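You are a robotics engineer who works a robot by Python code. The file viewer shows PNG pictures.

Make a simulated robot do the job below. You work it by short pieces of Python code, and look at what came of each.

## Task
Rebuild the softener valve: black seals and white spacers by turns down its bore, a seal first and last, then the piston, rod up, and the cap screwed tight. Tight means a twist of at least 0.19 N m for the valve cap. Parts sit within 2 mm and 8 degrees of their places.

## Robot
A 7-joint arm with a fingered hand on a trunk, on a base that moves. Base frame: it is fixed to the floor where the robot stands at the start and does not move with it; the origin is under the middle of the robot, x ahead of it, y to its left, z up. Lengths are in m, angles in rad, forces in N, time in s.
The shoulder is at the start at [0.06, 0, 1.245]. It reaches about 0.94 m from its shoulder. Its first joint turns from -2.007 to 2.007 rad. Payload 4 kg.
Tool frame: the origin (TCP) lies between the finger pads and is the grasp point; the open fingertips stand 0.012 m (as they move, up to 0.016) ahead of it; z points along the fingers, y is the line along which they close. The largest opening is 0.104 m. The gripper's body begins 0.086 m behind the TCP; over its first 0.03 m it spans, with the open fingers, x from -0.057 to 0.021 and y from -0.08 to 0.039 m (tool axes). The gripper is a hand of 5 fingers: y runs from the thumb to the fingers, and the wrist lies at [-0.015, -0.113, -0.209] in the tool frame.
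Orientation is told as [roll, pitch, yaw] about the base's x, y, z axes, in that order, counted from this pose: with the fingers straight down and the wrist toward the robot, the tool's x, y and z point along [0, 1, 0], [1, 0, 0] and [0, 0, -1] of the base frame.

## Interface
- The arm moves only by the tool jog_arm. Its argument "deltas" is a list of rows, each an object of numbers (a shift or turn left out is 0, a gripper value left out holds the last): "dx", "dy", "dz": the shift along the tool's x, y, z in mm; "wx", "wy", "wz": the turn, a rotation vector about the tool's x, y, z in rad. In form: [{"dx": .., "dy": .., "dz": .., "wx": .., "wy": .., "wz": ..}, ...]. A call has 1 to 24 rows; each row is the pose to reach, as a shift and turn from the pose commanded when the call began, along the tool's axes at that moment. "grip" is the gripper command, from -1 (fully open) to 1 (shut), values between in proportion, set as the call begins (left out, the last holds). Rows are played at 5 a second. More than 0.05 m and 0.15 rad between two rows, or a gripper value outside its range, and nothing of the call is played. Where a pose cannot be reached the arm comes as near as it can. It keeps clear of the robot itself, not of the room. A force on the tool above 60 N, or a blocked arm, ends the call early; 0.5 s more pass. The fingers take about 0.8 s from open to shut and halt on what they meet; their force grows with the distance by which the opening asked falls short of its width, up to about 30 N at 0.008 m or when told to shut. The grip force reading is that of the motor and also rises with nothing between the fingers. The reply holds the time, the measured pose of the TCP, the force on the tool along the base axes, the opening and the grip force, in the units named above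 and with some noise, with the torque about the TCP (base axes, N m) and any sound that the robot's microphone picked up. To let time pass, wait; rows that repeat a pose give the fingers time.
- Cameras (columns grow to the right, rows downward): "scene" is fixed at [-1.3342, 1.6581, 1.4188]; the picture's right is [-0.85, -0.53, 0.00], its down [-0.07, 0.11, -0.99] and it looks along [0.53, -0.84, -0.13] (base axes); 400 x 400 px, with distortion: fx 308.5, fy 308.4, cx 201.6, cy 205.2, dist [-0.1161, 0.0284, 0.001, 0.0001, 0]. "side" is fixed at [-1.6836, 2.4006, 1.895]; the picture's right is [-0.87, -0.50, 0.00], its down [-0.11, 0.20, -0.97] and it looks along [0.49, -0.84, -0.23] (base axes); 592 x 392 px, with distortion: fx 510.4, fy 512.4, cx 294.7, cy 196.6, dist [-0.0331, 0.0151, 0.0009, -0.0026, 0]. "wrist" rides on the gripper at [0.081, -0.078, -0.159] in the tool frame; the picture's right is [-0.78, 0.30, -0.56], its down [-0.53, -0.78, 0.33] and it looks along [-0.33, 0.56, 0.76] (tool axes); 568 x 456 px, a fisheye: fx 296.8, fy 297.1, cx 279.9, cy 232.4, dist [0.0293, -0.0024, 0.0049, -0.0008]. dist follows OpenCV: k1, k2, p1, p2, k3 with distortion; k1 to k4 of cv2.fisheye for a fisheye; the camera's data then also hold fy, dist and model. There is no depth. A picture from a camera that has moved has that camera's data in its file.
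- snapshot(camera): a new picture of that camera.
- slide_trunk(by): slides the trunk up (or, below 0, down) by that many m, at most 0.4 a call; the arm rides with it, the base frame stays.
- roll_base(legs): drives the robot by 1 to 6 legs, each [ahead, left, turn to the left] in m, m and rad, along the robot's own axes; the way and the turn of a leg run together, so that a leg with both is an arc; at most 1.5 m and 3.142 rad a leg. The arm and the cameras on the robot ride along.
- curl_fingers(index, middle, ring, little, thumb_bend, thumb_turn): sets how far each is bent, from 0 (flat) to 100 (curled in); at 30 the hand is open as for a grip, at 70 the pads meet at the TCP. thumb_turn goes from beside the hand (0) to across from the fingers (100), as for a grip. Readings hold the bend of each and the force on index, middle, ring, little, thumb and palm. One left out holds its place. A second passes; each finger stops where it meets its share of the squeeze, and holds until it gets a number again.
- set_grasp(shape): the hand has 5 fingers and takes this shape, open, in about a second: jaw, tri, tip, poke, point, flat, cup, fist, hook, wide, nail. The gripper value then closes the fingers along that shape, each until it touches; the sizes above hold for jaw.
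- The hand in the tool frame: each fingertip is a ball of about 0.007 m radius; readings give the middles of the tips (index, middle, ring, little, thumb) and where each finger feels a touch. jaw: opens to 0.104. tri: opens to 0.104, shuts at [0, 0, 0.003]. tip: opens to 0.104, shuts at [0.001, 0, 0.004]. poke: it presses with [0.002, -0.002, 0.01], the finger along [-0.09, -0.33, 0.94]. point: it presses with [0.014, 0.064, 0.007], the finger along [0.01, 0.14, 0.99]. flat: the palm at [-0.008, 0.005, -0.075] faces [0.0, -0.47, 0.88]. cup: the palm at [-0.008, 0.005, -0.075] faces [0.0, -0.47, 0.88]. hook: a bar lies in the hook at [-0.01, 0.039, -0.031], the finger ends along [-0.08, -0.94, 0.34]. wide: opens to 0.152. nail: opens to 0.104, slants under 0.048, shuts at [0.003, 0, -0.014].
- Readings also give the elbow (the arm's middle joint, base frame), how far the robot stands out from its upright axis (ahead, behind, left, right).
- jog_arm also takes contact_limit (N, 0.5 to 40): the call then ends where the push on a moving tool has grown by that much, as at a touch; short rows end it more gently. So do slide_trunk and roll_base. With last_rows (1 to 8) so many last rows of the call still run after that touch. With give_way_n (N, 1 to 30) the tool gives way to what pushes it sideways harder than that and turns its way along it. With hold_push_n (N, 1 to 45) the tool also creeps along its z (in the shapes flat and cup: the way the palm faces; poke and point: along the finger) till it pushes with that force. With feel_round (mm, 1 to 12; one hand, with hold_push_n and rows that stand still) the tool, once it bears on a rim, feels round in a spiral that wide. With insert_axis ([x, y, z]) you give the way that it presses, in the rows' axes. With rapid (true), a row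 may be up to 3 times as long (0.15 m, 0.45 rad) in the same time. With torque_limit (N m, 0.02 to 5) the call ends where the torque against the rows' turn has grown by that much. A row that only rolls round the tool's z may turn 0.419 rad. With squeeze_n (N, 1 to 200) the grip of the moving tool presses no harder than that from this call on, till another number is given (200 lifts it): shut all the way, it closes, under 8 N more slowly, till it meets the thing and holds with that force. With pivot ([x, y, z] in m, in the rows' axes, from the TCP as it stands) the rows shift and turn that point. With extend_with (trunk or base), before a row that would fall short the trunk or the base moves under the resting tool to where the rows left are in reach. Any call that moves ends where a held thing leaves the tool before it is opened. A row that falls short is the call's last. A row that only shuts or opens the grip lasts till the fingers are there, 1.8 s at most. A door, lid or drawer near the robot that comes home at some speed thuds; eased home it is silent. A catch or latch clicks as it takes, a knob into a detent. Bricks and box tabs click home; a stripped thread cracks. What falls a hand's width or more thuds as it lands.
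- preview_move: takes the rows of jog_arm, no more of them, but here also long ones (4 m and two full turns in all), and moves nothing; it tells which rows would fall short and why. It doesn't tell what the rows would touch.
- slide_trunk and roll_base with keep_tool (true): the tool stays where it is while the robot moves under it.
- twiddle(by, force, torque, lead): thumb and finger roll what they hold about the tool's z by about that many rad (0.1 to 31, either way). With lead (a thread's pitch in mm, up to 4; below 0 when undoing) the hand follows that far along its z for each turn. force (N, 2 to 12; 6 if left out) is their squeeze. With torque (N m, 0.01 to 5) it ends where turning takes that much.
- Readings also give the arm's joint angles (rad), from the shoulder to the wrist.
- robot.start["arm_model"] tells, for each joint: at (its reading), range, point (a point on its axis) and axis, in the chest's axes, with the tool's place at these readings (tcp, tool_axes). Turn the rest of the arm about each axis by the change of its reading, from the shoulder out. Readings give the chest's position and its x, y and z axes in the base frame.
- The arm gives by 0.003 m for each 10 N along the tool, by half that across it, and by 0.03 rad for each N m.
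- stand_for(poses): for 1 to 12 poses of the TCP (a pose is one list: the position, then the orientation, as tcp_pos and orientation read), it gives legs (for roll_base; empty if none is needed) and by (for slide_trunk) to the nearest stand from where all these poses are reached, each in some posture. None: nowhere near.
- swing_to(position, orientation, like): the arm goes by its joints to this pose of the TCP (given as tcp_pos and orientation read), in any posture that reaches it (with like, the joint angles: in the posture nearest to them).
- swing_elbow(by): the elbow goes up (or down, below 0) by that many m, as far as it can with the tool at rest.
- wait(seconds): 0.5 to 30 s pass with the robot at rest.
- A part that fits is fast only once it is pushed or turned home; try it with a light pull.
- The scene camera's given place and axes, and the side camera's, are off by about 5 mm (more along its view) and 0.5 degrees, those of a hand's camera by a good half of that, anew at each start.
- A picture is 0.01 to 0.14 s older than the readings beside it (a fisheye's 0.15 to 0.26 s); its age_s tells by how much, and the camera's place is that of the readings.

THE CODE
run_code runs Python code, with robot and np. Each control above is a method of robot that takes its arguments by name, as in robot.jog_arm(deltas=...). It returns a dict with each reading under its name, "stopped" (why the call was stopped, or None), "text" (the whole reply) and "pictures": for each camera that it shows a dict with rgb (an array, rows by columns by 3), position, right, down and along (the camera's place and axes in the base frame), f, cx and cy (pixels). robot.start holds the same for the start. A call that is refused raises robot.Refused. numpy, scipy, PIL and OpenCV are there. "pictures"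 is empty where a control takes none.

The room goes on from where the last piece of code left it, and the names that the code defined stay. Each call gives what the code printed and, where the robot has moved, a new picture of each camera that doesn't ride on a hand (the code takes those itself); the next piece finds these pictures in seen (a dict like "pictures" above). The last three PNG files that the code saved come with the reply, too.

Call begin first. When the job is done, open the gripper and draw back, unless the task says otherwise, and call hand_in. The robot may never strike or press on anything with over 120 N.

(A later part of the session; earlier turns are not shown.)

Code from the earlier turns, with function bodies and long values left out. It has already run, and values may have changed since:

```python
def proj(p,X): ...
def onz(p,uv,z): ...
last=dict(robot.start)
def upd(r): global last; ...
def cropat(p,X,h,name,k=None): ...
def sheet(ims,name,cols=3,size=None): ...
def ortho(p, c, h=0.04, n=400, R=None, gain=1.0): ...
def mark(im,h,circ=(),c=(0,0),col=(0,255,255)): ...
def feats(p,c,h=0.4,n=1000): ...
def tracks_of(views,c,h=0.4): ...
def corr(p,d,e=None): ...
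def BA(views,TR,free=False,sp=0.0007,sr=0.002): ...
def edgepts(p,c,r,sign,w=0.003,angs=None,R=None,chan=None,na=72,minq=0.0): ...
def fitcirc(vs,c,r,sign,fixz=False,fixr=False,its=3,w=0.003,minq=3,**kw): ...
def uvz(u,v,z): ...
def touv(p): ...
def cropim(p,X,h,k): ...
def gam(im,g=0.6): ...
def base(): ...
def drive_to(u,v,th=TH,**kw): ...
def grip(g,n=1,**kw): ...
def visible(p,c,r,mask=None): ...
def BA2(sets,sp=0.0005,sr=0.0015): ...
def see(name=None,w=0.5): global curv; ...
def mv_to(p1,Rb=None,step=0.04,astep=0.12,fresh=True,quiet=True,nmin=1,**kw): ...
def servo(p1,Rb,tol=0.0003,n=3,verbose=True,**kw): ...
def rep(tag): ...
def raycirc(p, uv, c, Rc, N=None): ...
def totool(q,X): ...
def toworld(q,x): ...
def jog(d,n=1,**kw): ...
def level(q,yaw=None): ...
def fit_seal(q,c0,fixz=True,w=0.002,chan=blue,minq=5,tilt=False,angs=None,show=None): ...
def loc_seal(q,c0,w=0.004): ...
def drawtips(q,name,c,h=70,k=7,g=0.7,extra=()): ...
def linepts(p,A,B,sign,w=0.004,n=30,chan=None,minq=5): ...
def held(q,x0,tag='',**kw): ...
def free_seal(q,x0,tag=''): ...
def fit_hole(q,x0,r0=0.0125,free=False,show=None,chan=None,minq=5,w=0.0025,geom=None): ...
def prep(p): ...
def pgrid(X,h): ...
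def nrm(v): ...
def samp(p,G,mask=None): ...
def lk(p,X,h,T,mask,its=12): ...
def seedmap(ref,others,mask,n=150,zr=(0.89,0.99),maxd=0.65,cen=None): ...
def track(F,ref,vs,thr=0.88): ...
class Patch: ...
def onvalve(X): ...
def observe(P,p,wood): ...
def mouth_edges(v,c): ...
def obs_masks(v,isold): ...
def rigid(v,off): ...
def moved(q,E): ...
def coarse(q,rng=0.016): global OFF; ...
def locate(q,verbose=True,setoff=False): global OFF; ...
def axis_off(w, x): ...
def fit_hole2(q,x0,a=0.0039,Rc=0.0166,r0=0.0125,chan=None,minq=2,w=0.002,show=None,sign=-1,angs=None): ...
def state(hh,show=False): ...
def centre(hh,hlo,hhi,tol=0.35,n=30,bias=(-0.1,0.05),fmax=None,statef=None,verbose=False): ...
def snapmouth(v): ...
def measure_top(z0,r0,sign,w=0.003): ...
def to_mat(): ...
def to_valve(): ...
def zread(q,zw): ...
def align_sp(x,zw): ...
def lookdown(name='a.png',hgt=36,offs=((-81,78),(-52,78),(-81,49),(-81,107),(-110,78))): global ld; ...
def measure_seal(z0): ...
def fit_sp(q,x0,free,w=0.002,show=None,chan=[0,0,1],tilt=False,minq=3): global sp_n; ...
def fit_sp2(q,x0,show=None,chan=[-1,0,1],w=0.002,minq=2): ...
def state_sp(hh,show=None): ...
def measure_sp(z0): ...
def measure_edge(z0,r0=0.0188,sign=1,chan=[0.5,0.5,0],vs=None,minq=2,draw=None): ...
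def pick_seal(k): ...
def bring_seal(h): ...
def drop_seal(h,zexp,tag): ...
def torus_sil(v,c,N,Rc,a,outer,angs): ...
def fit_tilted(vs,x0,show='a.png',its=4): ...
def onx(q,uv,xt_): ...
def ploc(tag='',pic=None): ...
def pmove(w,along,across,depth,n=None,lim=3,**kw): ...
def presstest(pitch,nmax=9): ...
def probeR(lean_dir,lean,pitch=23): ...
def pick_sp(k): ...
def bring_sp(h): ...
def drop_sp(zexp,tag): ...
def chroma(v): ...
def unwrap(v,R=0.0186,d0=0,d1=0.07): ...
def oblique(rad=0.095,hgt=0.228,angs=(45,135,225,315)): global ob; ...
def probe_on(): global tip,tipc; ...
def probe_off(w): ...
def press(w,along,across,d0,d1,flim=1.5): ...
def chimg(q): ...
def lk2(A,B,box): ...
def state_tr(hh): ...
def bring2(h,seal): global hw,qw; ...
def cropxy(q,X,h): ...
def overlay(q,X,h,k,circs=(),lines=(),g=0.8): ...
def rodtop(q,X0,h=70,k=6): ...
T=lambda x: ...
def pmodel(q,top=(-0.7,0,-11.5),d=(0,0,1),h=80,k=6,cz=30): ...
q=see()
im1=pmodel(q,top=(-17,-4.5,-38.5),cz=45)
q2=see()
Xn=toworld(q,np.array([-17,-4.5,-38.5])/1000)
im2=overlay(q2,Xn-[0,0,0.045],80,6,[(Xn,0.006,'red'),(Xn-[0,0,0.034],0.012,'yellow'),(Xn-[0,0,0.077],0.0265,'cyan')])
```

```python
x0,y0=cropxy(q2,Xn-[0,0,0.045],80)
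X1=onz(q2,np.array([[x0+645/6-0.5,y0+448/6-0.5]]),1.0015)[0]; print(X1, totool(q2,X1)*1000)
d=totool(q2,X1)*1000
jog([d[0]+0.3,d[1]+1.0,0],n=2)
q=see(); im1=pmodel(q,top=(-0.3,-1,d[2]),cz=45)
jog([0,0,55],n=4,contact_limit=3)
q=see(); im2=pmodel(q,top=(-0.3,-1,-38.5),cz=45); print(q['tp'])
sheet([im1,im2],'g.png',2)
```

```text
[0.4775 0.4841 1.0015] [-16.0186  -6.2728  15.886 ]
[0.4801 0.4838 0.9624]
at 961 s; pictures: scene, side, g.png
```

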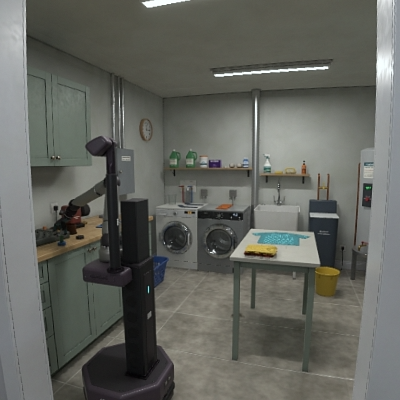

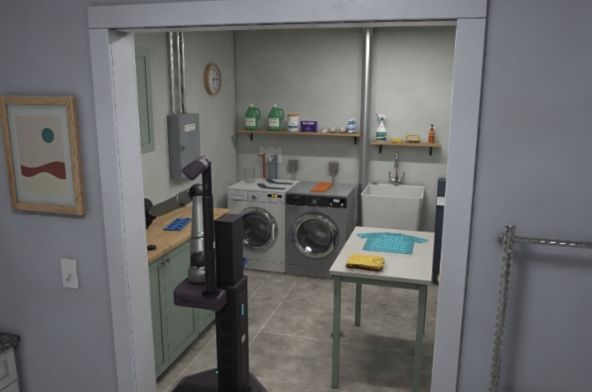

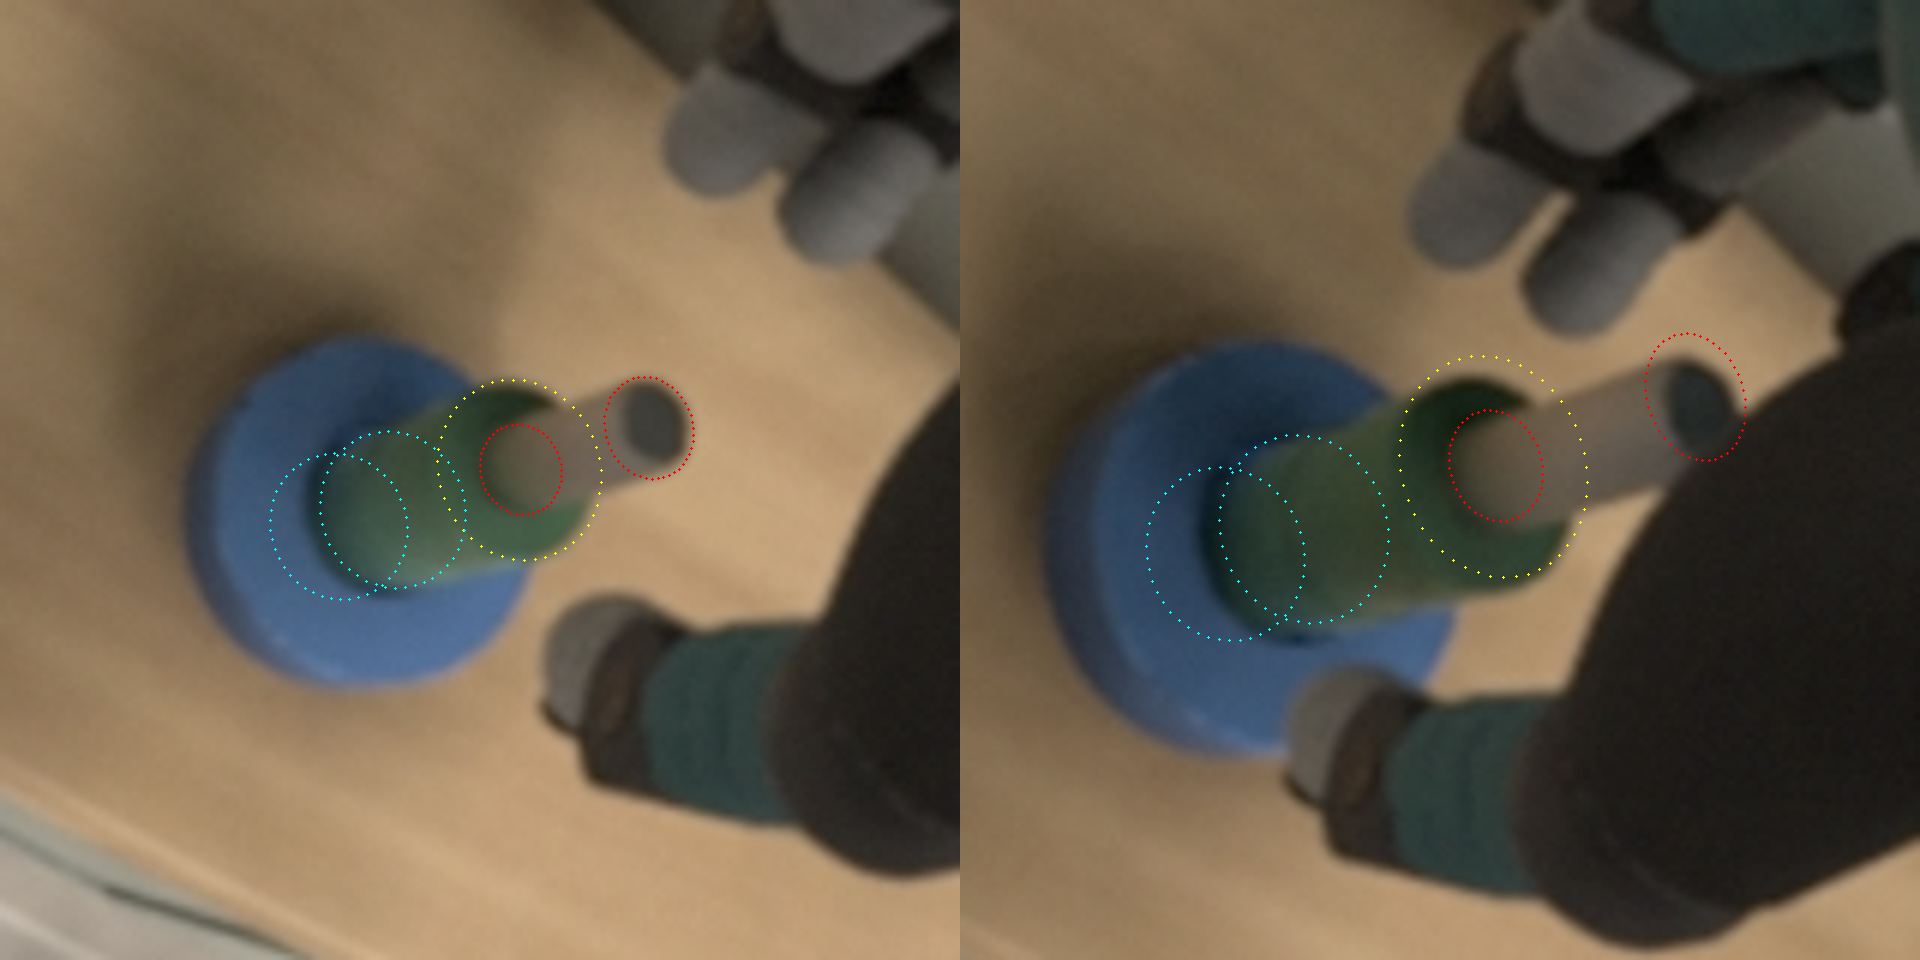

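```python
def fing():
    t=last['text']
    return ' | '.join(l for l in t.split('\n') if l.split(':')[0] in ('width','grasp_force','finger forces','fingertips','touch','mean force','bend','sound','stopped'))
jog([-0.5,-1.6,0],n=2)
ims=[]
for g in (0.45,0.57):
    grip(g,4,squeeze_n=7)
    q=see(); print(g,fing()); ims.append(pmodel(q,top=(-0.3,-1,-38.5),cz=45))
sheet(ims,'g.png',2)
```

```text
0.45 mean force: [-0.42, -0.13, -0.09] | width: 0.027 | grasp_force: 0.1 | bend: [59.0, 59.0, 95.0, 96.0, 60.0, 100.0] | finger forces: [0.1, 0.0, 0.0, 0.0, 0.1, 0.1] | fingertips: [[0.0081, 0.0213, 0.0044], [-0.009, 0.0222, 0.0042], [-0.0248, -0.0071, -0.0566], [-0.0362, -0.0082, -0.061], [-0.0007, -0.0229, 0.0032]]
0.57 mean force: [-0.29, -0.03, 0.03] | width: 0.0221 | grasp_force: 1.2 | bend: [62.0, 61.0, 97.0, 98.0, 62.0, 100.0] | finger forces: [0.1, 0.3, 0.0, 0.0, 0.3, 0.1] | fingertips: [[0.0077, 0.0175, 0.0041], [-0.0088, 0.0188, 0.0035], [-0.0251, -0.0074, -0.0576], [-0.0359, -0.0083, -0.0638], [0.0003, -0.0172, 0.003]] | touch: [-, [-0.006, 0.013, 0.0034], -, -, [-0.0007, -0.0098, 0.0028]]
at 966 s; pictures: scene, side, g.png
```

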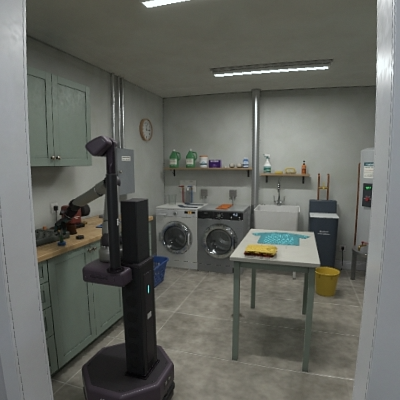

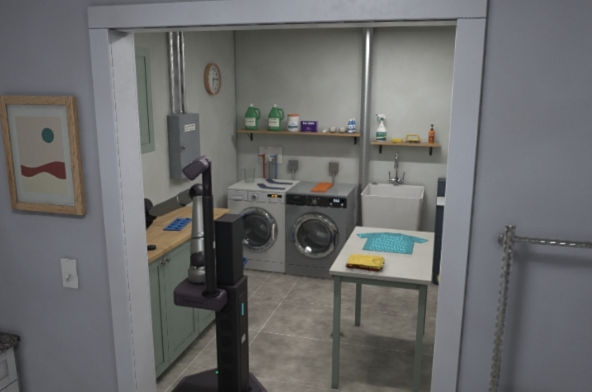

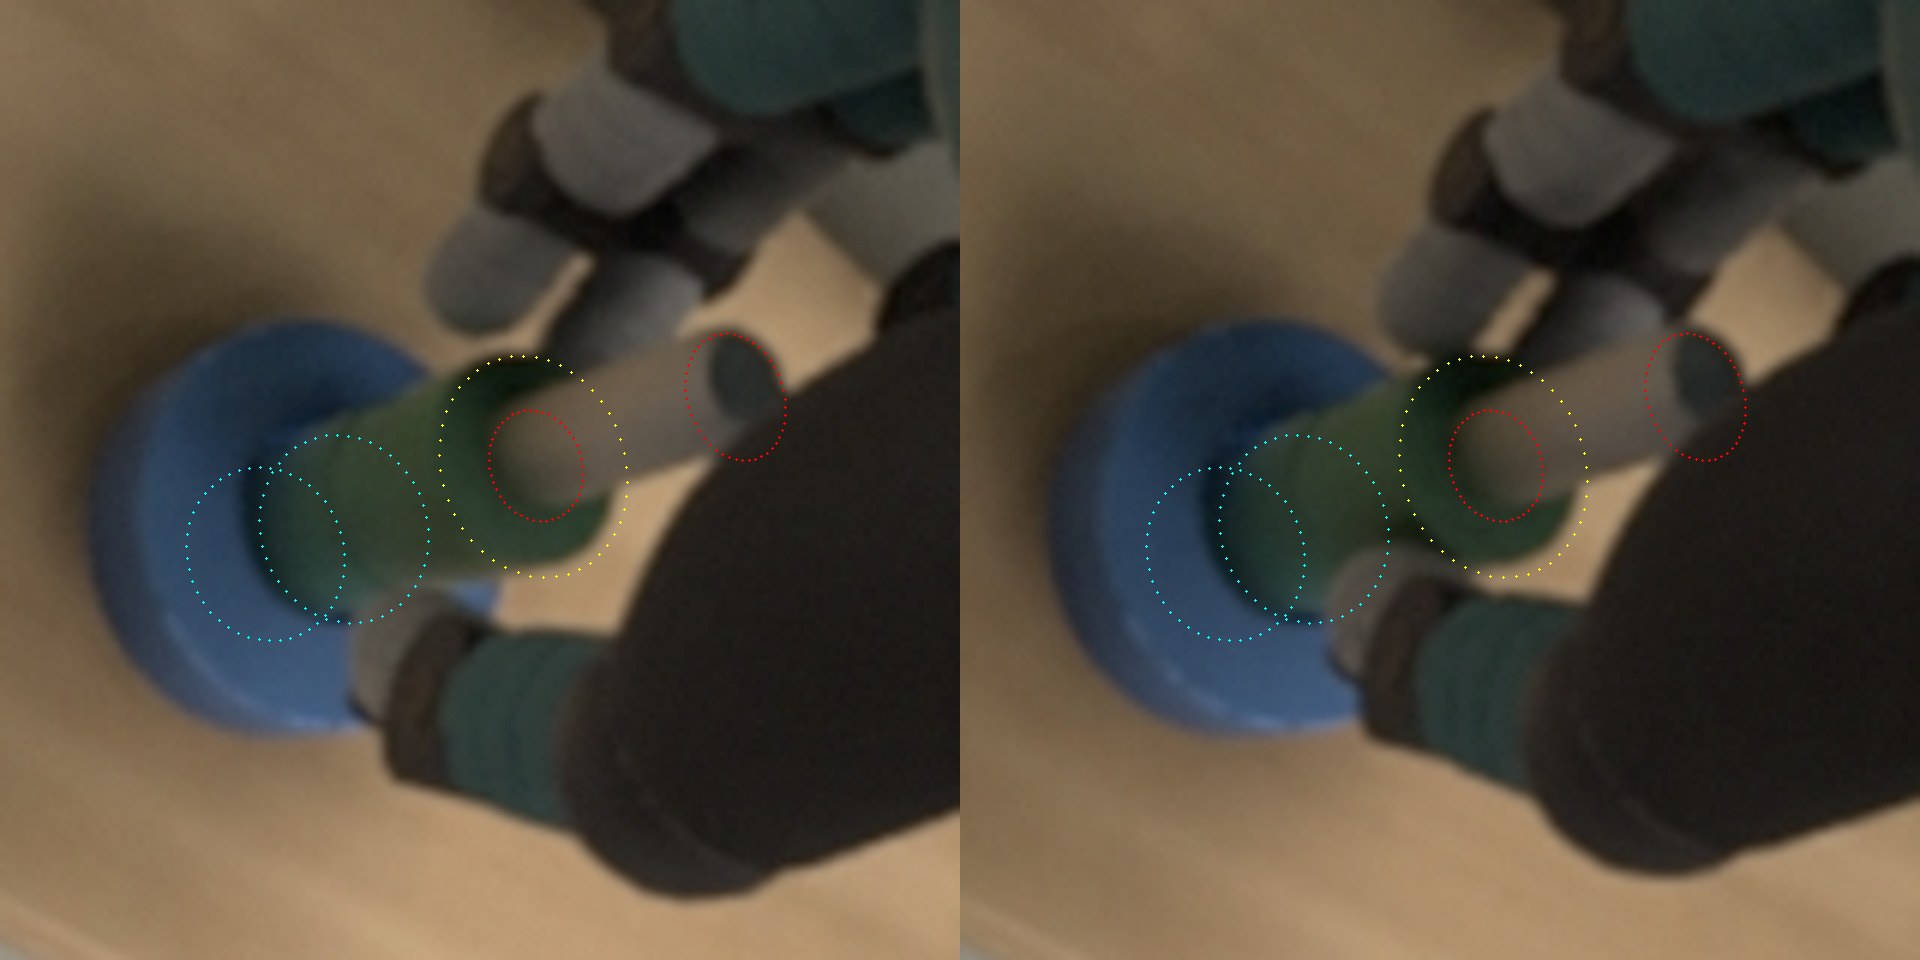

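```python
jog([-1.0,0.5,0],n=2)
print(fing())
ims=[]
grip(0.635,4,squeeze_n=7)
q=see(); print(fing()); ims.append(pmodel(q,top=(-0.3,0,-38.5),cz=45))
upd(robot.wait(seconds=2)) if False else None
q=see(w=2.0); print(fing()); ims.append(pmodel(q,top=(-0.3,0,-38.5),cz=45))
sheet(ims,'g.png',2)
```

```text
width: 0.0221 | grasp_force: 0.4 | bend: [62.0, 61.0, 96.0, 97.0, 62.0, 100.0] | finger forces: [0.1, 0.2, 0.1, 0.0, 0.3, 0.0] | fingertips: [[0.0077, 0.0175, 0.0041], [-0.0072, 0.0182, 0.0043], [-0.0249, -0.0066, -0.0569], [-0.0366, -0.0083, -0.0631], [0.0003, -0.0172, 0.003]] | touch: [-, -, -, -, [-0.0006, -0.0114, 0.0034]]
mean force: [-0.05, 0.01, 0.12] | width: 0.0212 | grasp_force: 5.6 | bend: [63.0, 62.0, 100.0, 100.0, 63.0, 100.0] | finger forces: [1.4, 1.2, 0.0, 0.0, 2.4, 0.0] | fingertips: [[0.0085, 0.017, 0.0034], [-0.009, 0.0179, 0.0027], [-0.0251, -0.0064, -0.0632], [-0.0358, -0.0072, -0.0681], [-0.0003, -0.0173, 0.0029]] | touch: [[0.0054, 0.0117, 0.0024], [-0.0064, 0.0123, 0.0034], -, -, [-0.0021, -0.0103, 0.003]]
mean force: [-0.21, 0.24, 0.08] | width: 0.0203 | grasp_force: 3.8 | bend: [63.0, 62.0, 99.0, 100.0, 63.0, 100.0] | finger forces: [1.5, 1.5, 0.0, 0.1, 2.6, 0.0] | fingertips: [[0.0078, 0.016, 0.004], [-0.0098, 0.0182, 0.0039], [-0.0246, -0.0056, -0.0607], [-0.0364, -0.0069, -0.0672], [-0.0003, -0.0173, 0.0029]] | touch: [[0.0059, 0.0117, 0.0043], [-0.0056, 0.0127, 0.0041], -, -, [-0.0009, -0.0105, 0.0032]]
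at 971 s; pictures: scene, side, g.png
```

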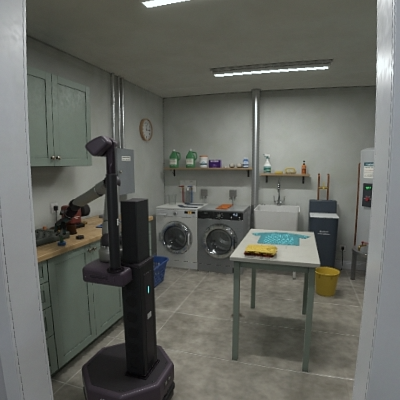

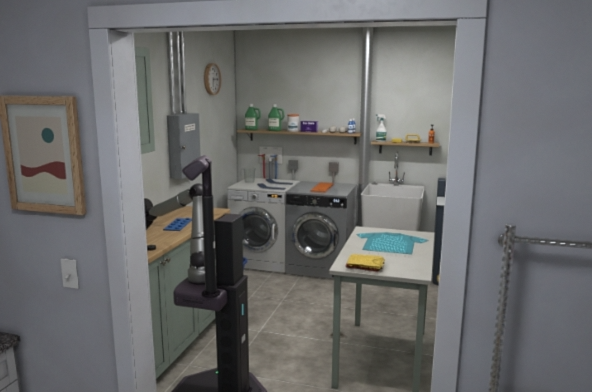

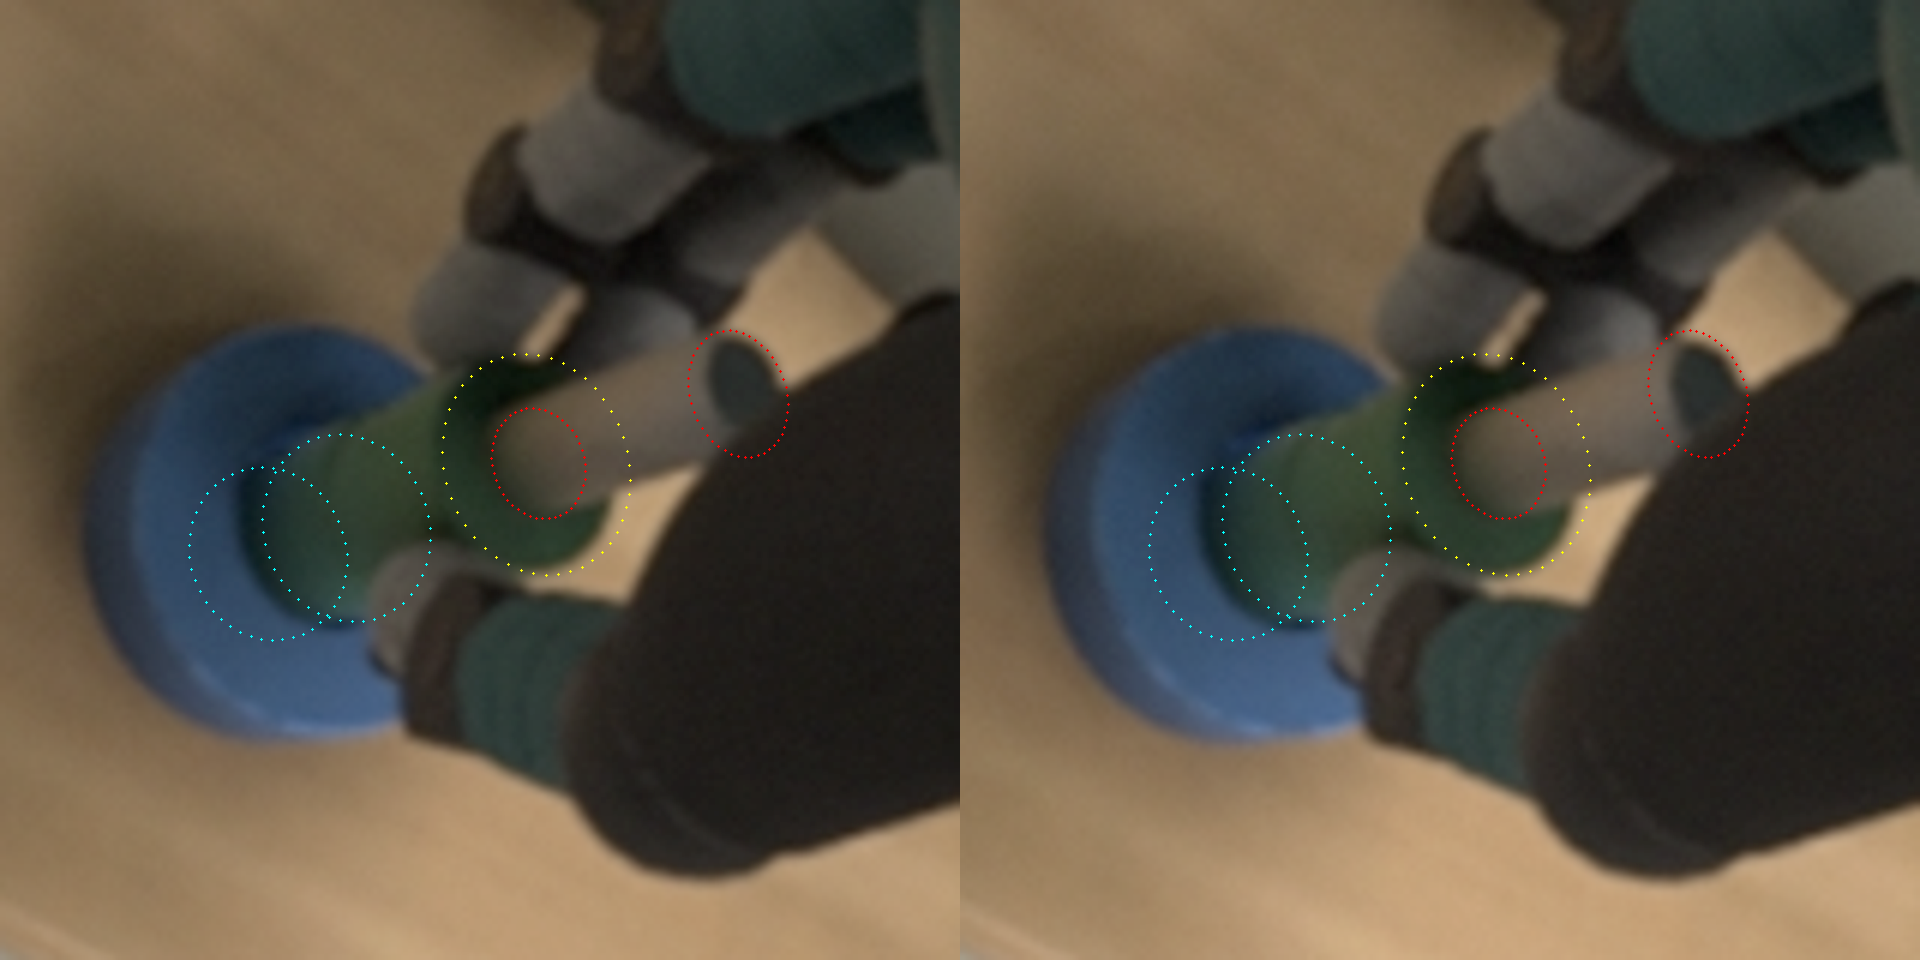

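```python
qa=q
jog([0,0,-10],n=3)
q=see(); print(fing()); qb=q
q=see(w=8.0); print(fing()); qc=q
sheet([pmodel(x,top=(-0.3,0,-38.5),cz=45) for x in (qb,qc)],'g.png',2)
import cv2
def shift_in_hand(q0,q1,xt=(0,0,-22),h=14):
    X=toworld(q0,np.array(xt)/1000.); c=proj(q0,X)[0]; x0,y0=int(c[0])-h,int(c[1])-h
    a=cv2.GaussianBlur(q0['rgb'][y0:y0+2*h,x0:x0+2*h].astype(np.float32),(0,0),0.7)
    B=cv2.GaussianBlur(q1['rgb'].astype(np.float32),(0,0),0.7)
    best=[]
    for dy in np.arange(-4,4.01,0.25):
        for dx in np.arange(-6,6.01,0.25):
            b=cv2.getRectSubPix(B,(2*h,2*h),(x0+h-0.5+dx,y0+h-0.5+dy))
            aa=a/a.mean(); bb=b/b.mean()
            best.append((np.abs(aa-bb)[2:-2,2:-2].mean(),dx,dy))
    return min(best)
for xt in [(0,0,-36),(0,0,-5)]:
    print(xt,shift_in_hand(qa,qb,xt,10),shift_in_hand(qb,qc,xt,10))
```

```text
mean force: [-0.1, 0.68, 3.51] | width: 0.0159 | grasp_force: 1.3 | bend: [64.0, 64.0, 98.0, 99.0, 65.0, 100.0] | finger forces: [0.1, 0.1, 0.0, 0.0, 3.2, 0.0] | fingertips: [[0.0078, 0.0148, 0.0044], [-0.0087, 0.0148, 0.0028], [-0.0252, -0.0056, -0.0598], [-0.0364, -0.009, -0.0662], [-0.0001, -0.0136, 0.0022]] | touch: [-, -, -, -, [0.0003, -0.0111, 0.0085]]
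mean force: [0.21, 0.03, 1.74] | width: 0.0179 | grasp_force: 0.5 | bend: [64.0, 64.0, 96.0, 97.0, 63.0, 100.0] | finger forces: [0.8, 0.8, 0.0, 0.0, 1.3, 0.1] | fingertips: [[0.0078, 0.0148, 0.0044], [-0.0088, 0.0164, 0.0032], [-0.0245, -0.0072, -0.0564], [-0.0359, -0.0084, -0.0624], [0.0, -0.0159, 0.0033]] | touch: [[0.0064, 0.0106, 0.0081], [-0.0064, 0.0108, 0.0078], -, -, [-0.0005, -0.0115, 0.0087]]
(0, 0, -36) (np.float32(0.40915596), np.float64(6.0), np.float64(-1.5)) (np.float32(0.04042129), np.float64(1.0), np.float64(-0.25))
(0, 0, -5) (np.float32(0.11161163), np.float64(-6.0), np.float64(1.75)) (np.float32(0.027334824), np.float64(0.75), np.float64(-0.75))
at 981 s; pictures: scene, side, g.png
```

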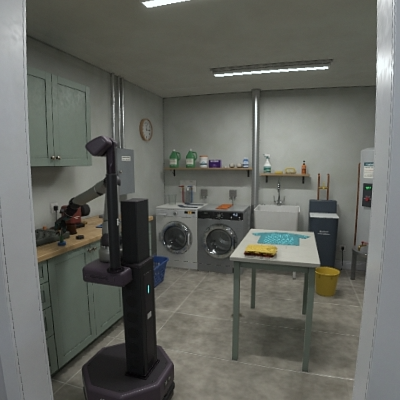

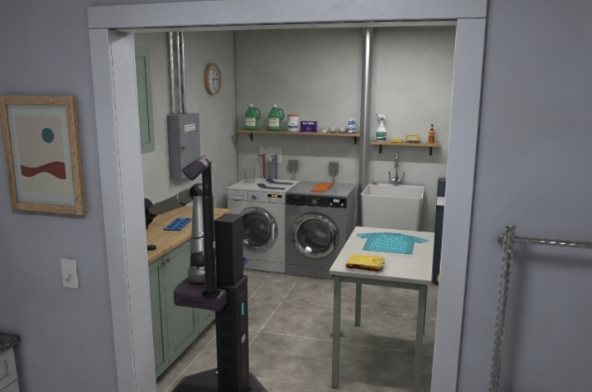

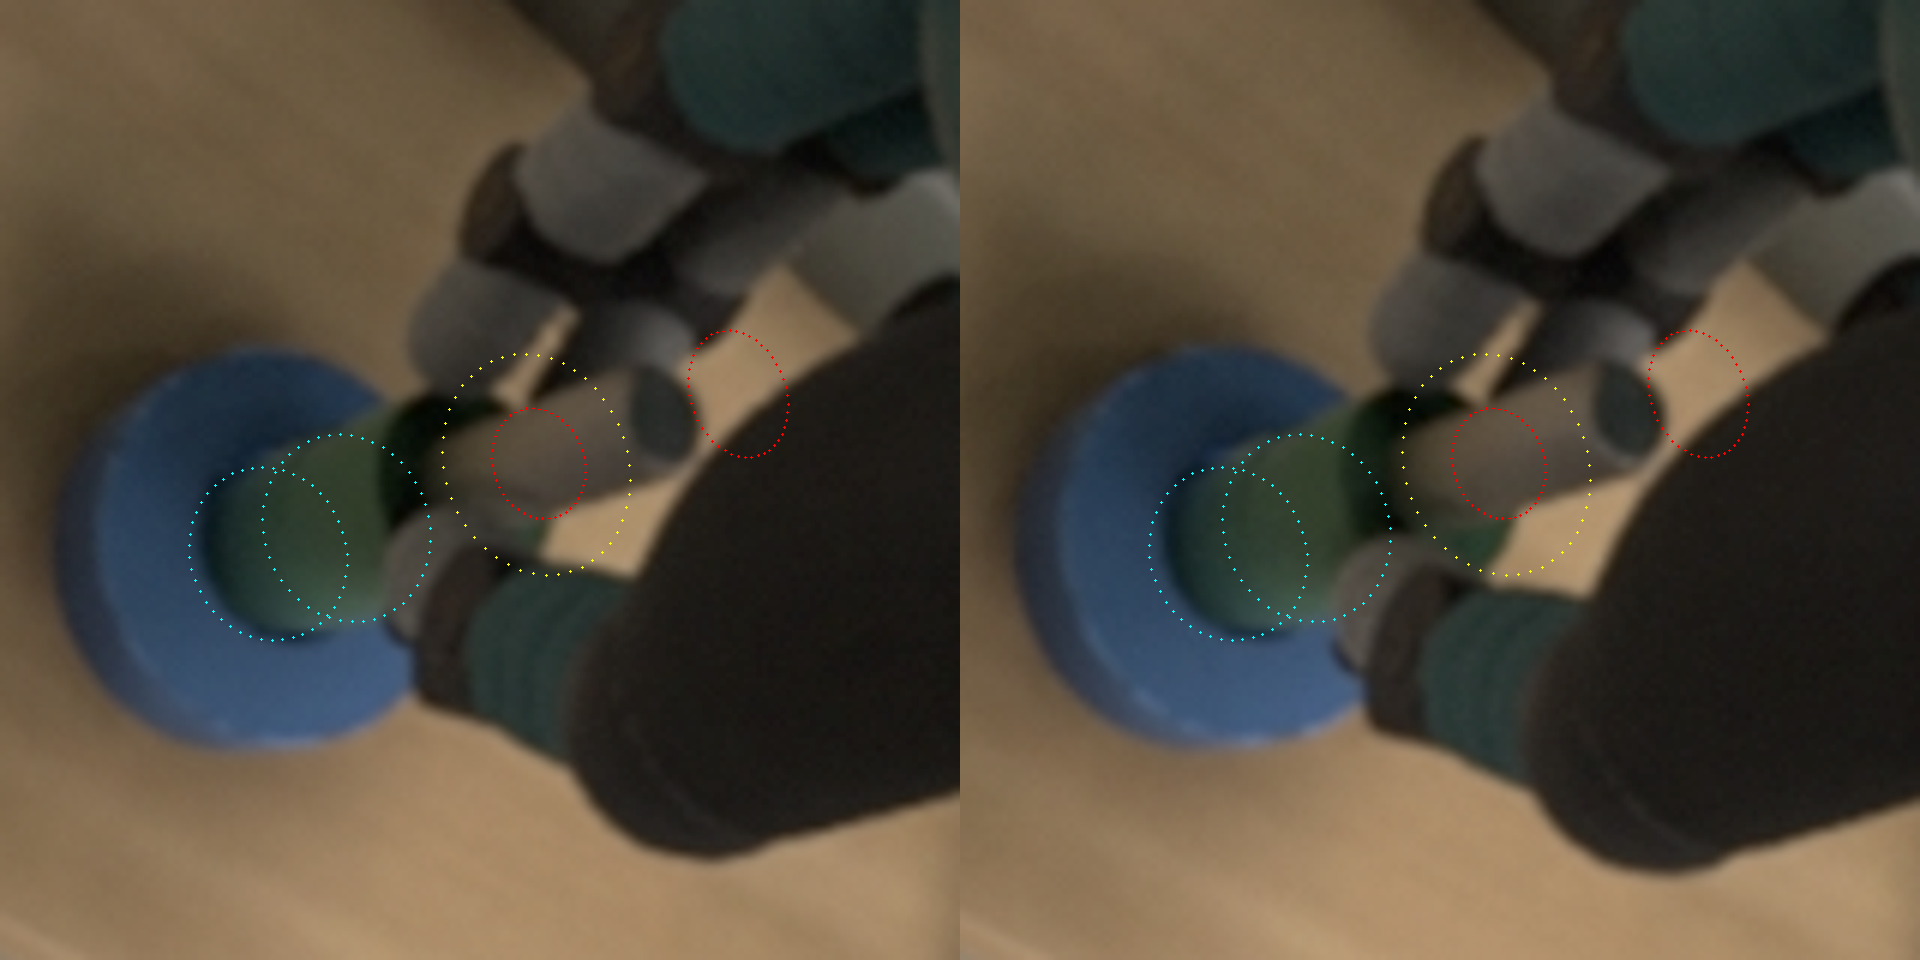

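```python
grip(0.4,4)
jog([0,0,-12],n=2)
q=see(); print(fing(),q['tp']); im1=pmodel(q,top=(-0.3,0,-16.5),cz=35)
grip(0.72,4)
q=see(); print(fing()); im2=pmodel(q,top=(-0.3,0,-16.5),cz=35)
sheet([im1,im2],'g.png',2)
```

```text
mean force: [-0.22, 0.16, 0.22] | width: 0.0317 | grasp_force: 0.0 | bend: [58.0, 58.0, 95.0, 96.0, 58.0, 100.0] | finger forces: [0.0, 0.0, 0.0, 0.1, 0.1, 0.0] | fingertips: [[0.0075, 0.0225, 0.003], [-0.0096, 0.0217, 0.0031], [-0.025, -0.0073, -0.0554], [-0.0358, -0.0079, -0.0615], [-0.0005, -0.0223, 0.0034]] [0.4767 0.4841 0.9838]
mean force: [0.17, -0.17, 0.0] | width: 0.0151 | grasp_force: 0.0 | bend: [64.0, 65.0, 95.0, 96.0, 64.0, 100.0] | finger forces: [0.0, 0.1, 0.1, 0.0, 0.1, 0.0] | fingertips: [[0.0095, 0.0139, 0.0044], [-0.0089, 0.0153, 0.0035], [-0.025, -0.0073, -0.0554], [-0.0371, -0.0082, -0.0626], [-0.0002, -0.0148, 0.0025]]
at 986 s; pictures: scene, side, g.png
```

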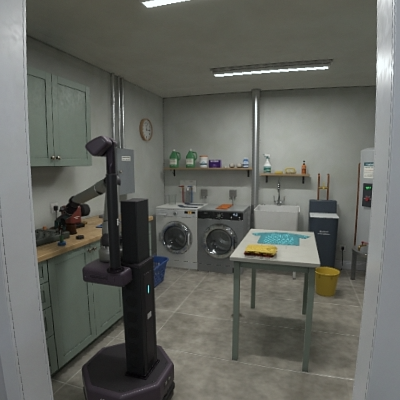

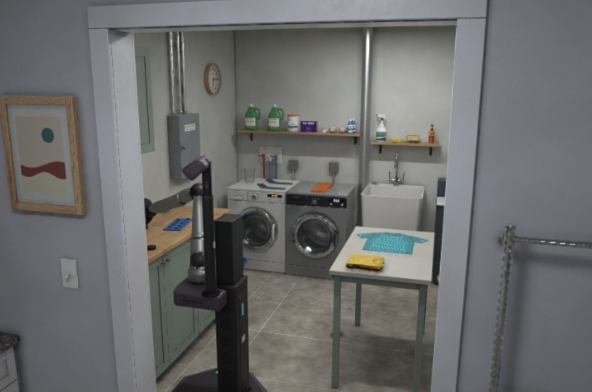

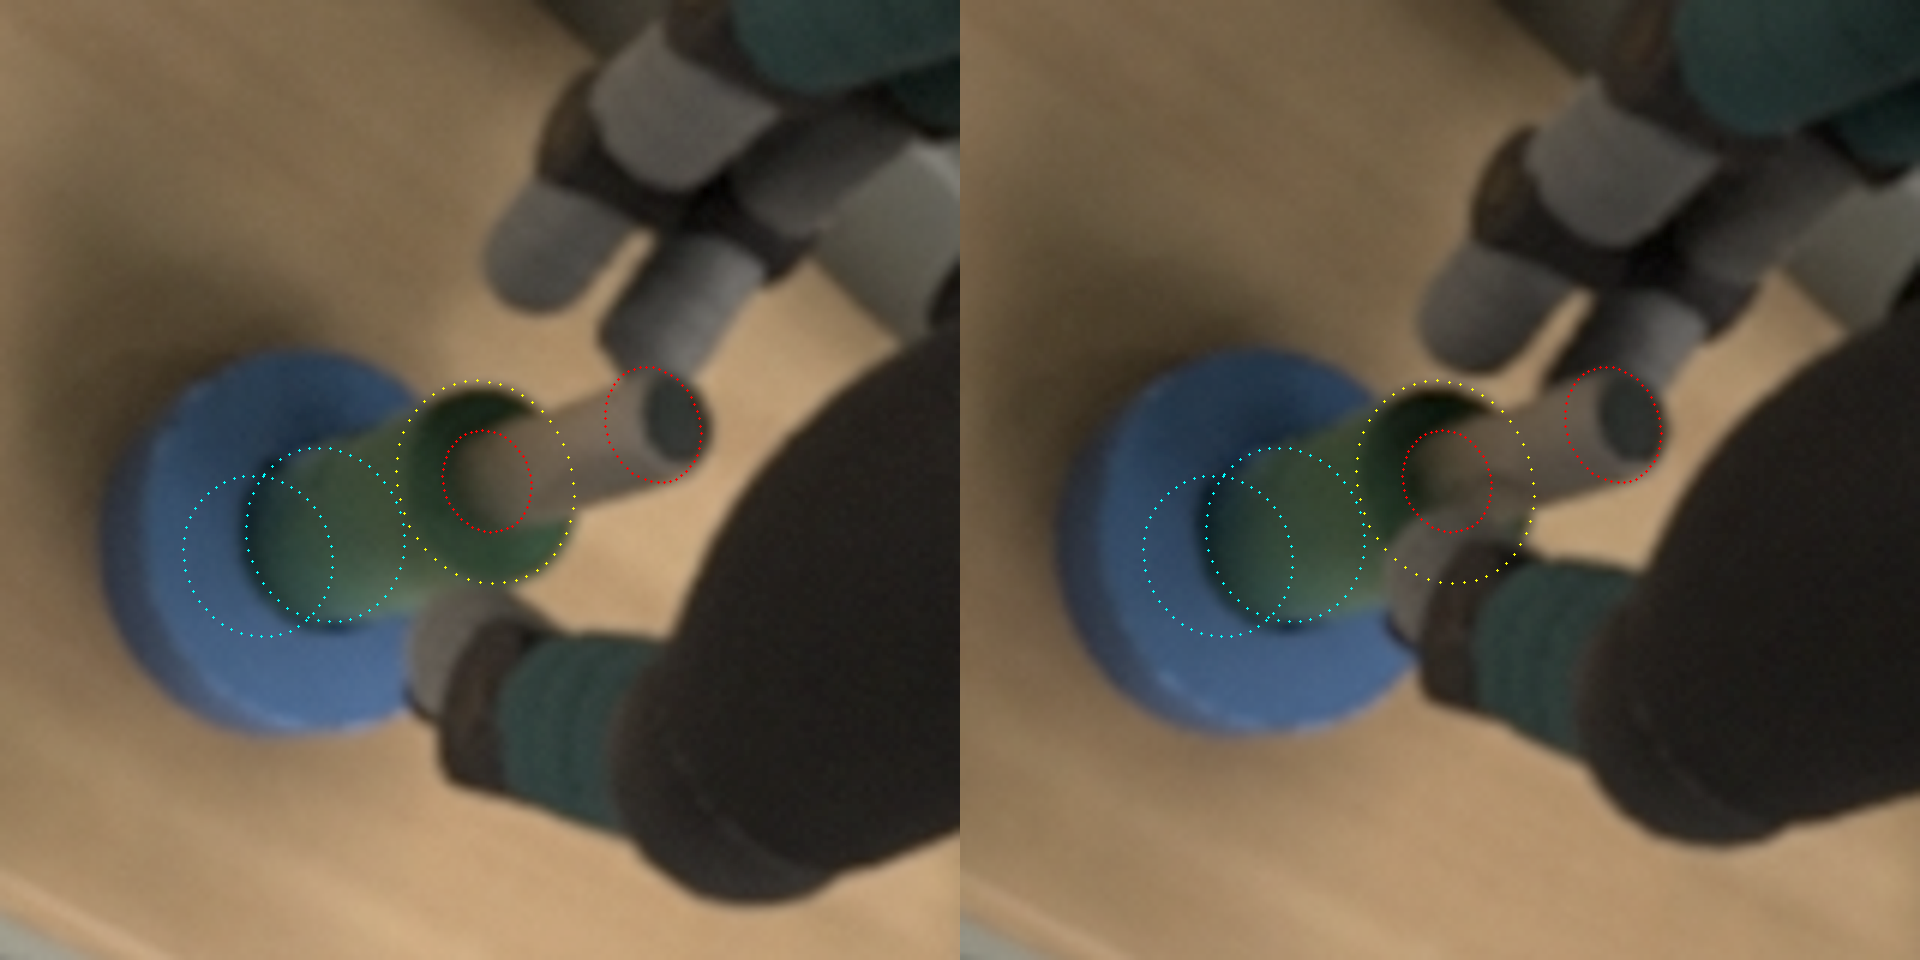

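```python
grip(0.82,4,squeeze_n=12)
q=see(); print(fing()); im1=pmodel(q,top=(-0.3,0,-17.5),cz=35)
grip(0.90,4,squeeze_n=12)
q=see(); print(fing()); 
q=see(w=2); print(fing()); im2=pmodel(q,top=(-0.3,0,-17.5),cz=35)
sheet([im1,im2],'g.png',2)
```

```text
mean force: [-0.12, 0.25, 0.98] | width: 0.0093 | grasp_force: 0.7 | bend: [68.0, 67.0, 99.0, 100.0, 67.0, 100.0] | finger forces: [0.1, 0.7, 0.0, 0.0, 0.7, 0.0] | fingertips: [[0.0082, 0.0105, 0.0039], [-0.0088, 0.0119, 0.0034], [-0.025, -0.0055, -0.0603], [-0.0369, -0.0075, -0.0655], [-0.0005, -0.0101, 0.0029]] | touch: [-, [-0.0049, 0.0071, 0.0024], -, -, [-0.0015, -0.0043, 0.0029]]
mean force: [-0.26, -0.08, -0.08] | width: 0.0078 | grasp_force: 7.3 | bend: [69.0, 68.0, 100.0, 100.0, 67.0, 100.0] | finger forces: [1.6, 3.4, 0.0, 0.0, 3.6, 0.0] | fingertips: [[0.0091, 0.0094, 0.0033], [-0.008, 0.011, 0.0034], [-0.0245, -0.0044, -0.0647], [-0.0373, -0.0058, -0.0695], [0.0, -0.0091, 0.0028]] | touch: [[0.0045, 0.0058, 0.0046], [-0.0048, 0.0067, 0.003], -, -, [-0.0008, -0.0032, 0.0014]]
mean force: [0.04, 0.01, -0.23] | width: 0.0081 | grasp_force: 7.4 | bend: [69.0, 68.0, 100.0, 100.0, 67.0, 100.0] | finger forces: [2.4, 3.4, 0.0, 0.0, 5.0, 0.0] | fingertips: [[0.0082, 0.0091, 0.0028], [-0.0092, 0.011, 0.0027], [-0.0254, -0.0031, -0.0649], [-0.0374, -0.0065, -0.0717], [0.0, -0.0091, 0.0028]] | touch: [[0.0035, 0.0061, 0.0033], [-0.0047, 0.007, 0.0029], -, -, [-0.0008, -0.0032, 0.0019]]
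at 993 s; pictures: scene, side, g.png
```

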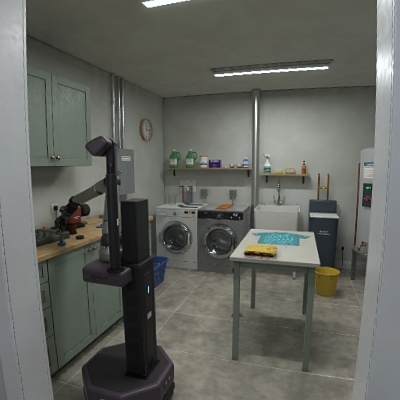

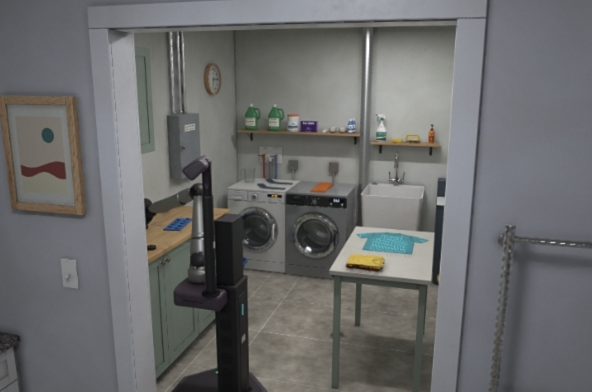

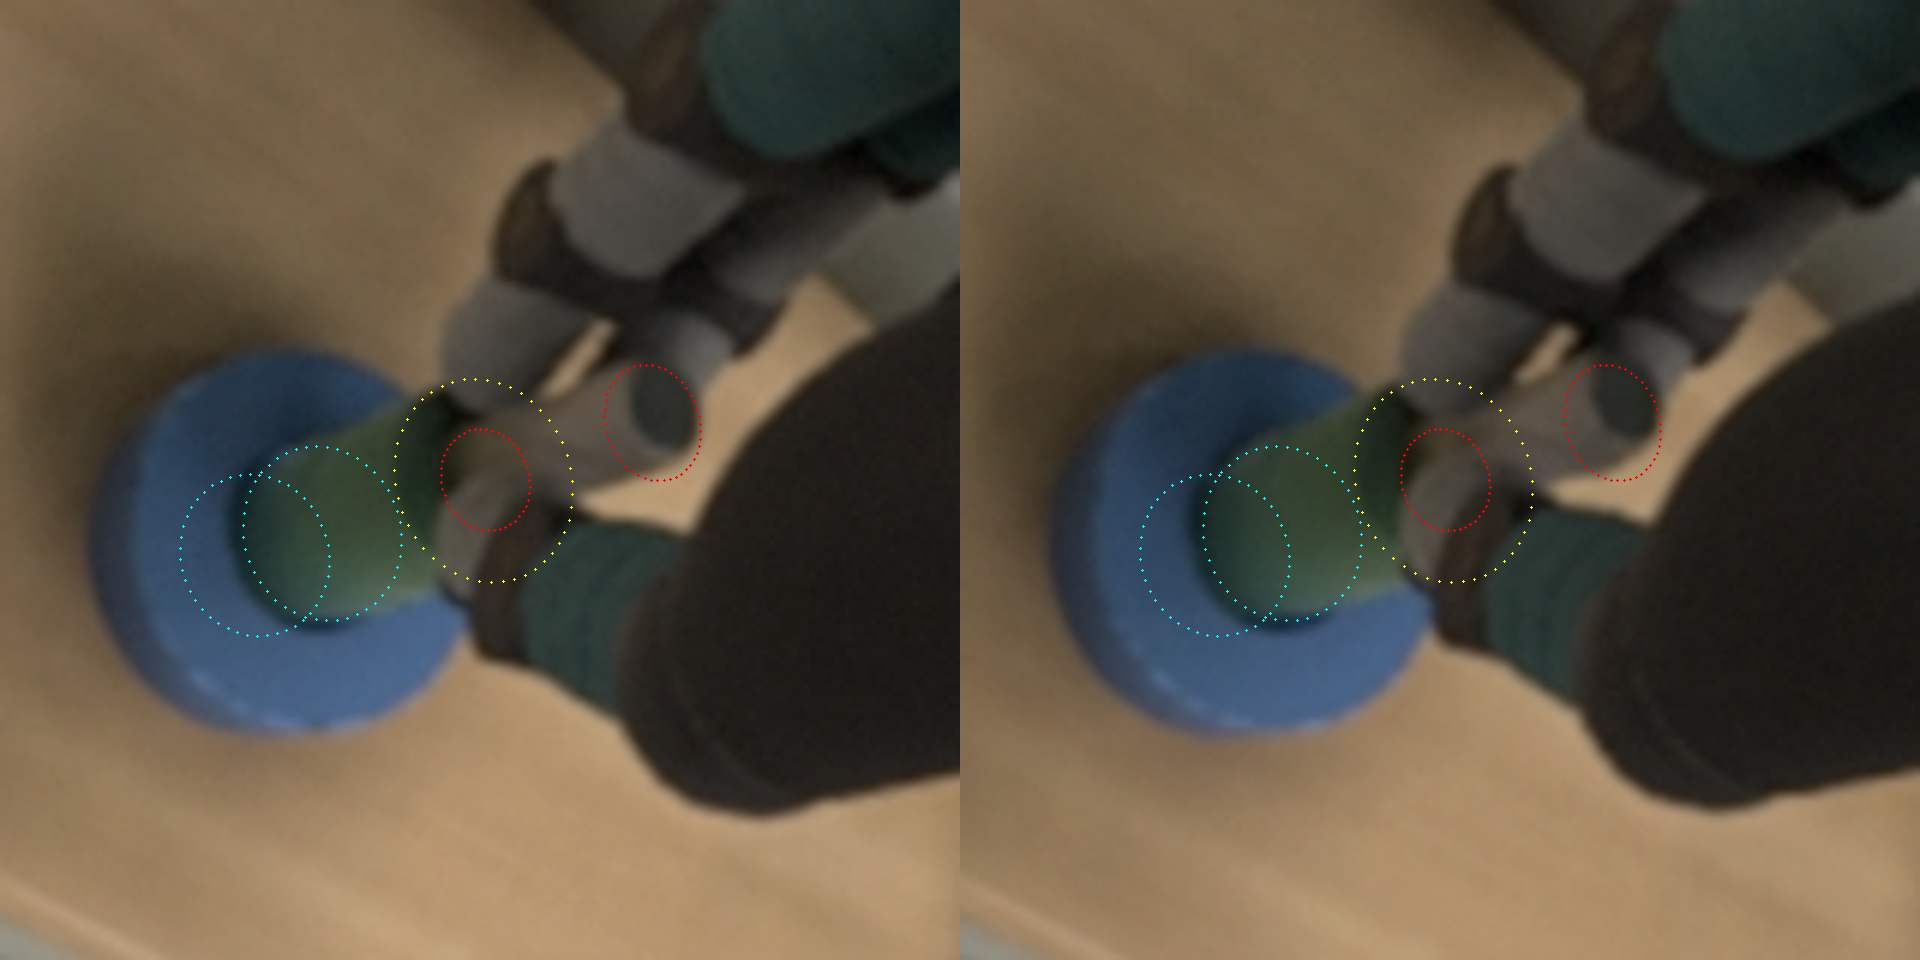

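```python
qa=q
jog([0,0,-8],n=3)
q=see(); print(fing()); qb=q
q=see(w=10.0); print(fing()); qc=q
sheet([pmodel(x,top=(-0.3,1,-17.5),cz=35) for x in (qb,qc)],'g.png',2)
for xt in [(0,1,-17)]:
    print(xt,shift_in_hand(qa,qb,xt,9),shift_in_hand(qb,qc,xt,9))
```

```text
mean force: [-0.2, 0.24, -1.62] | width: 0.0063 | grasp_force: 7.3 | bend: [68.0, 67.0, 100.0, 100.0, 68.0, 100.0] | finger forces: [3.5, 6.4, 0.1, 0.0, 7.2, 0.1] | fingertips: [[0.0089, 0.0098, 0.0051], [-0.0092, 0.011, 0.0027], [-0.0254, -0.0031, -0.0649], [-0.0374, -0.0065, -0.0717], [-0.0001, -0.0077, 0.0022]] | touch: [[0.0042, 0.0062, 0.0043], [-0.0053, 0.0081, 0.0038], -, -, [-0.0001, -0.003, 0.0015]]
mean force: [-0.02, -0.02, -1.06] | width: 0.0055 | grasp_force: 0.8 | bend: [69.0, 67.0, 96.0, 97.0, 69.0, 100.0] | finger forces: [0.4, 0.8, 0.0, 0.1, 0.9, 0.0] | fingertips: [[0.0088, 0.0088, 0.0032], [-0.0088, 0.0102, 0.0036], [-0.0256, -0.0069, -0.0568], [-0.0362, -0.0079, -0.0629], [-0.0001, -0.0114, 0.0024]] | touch: [[0.0035, 0.0054, 0.0032], [-0.0052, 0.0074, 0.0036], -, -, [-0.001, -0.0043, 0.0041]]
(0, 1, -17) (np.float32(0.05773792), np.float64(-0.25), np.float64(-0.75)) (np.float32(0.30688772), np.float64(-6.0), np.float64(3.5))
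at 1004 s; pictures: scene, side, g.png
```

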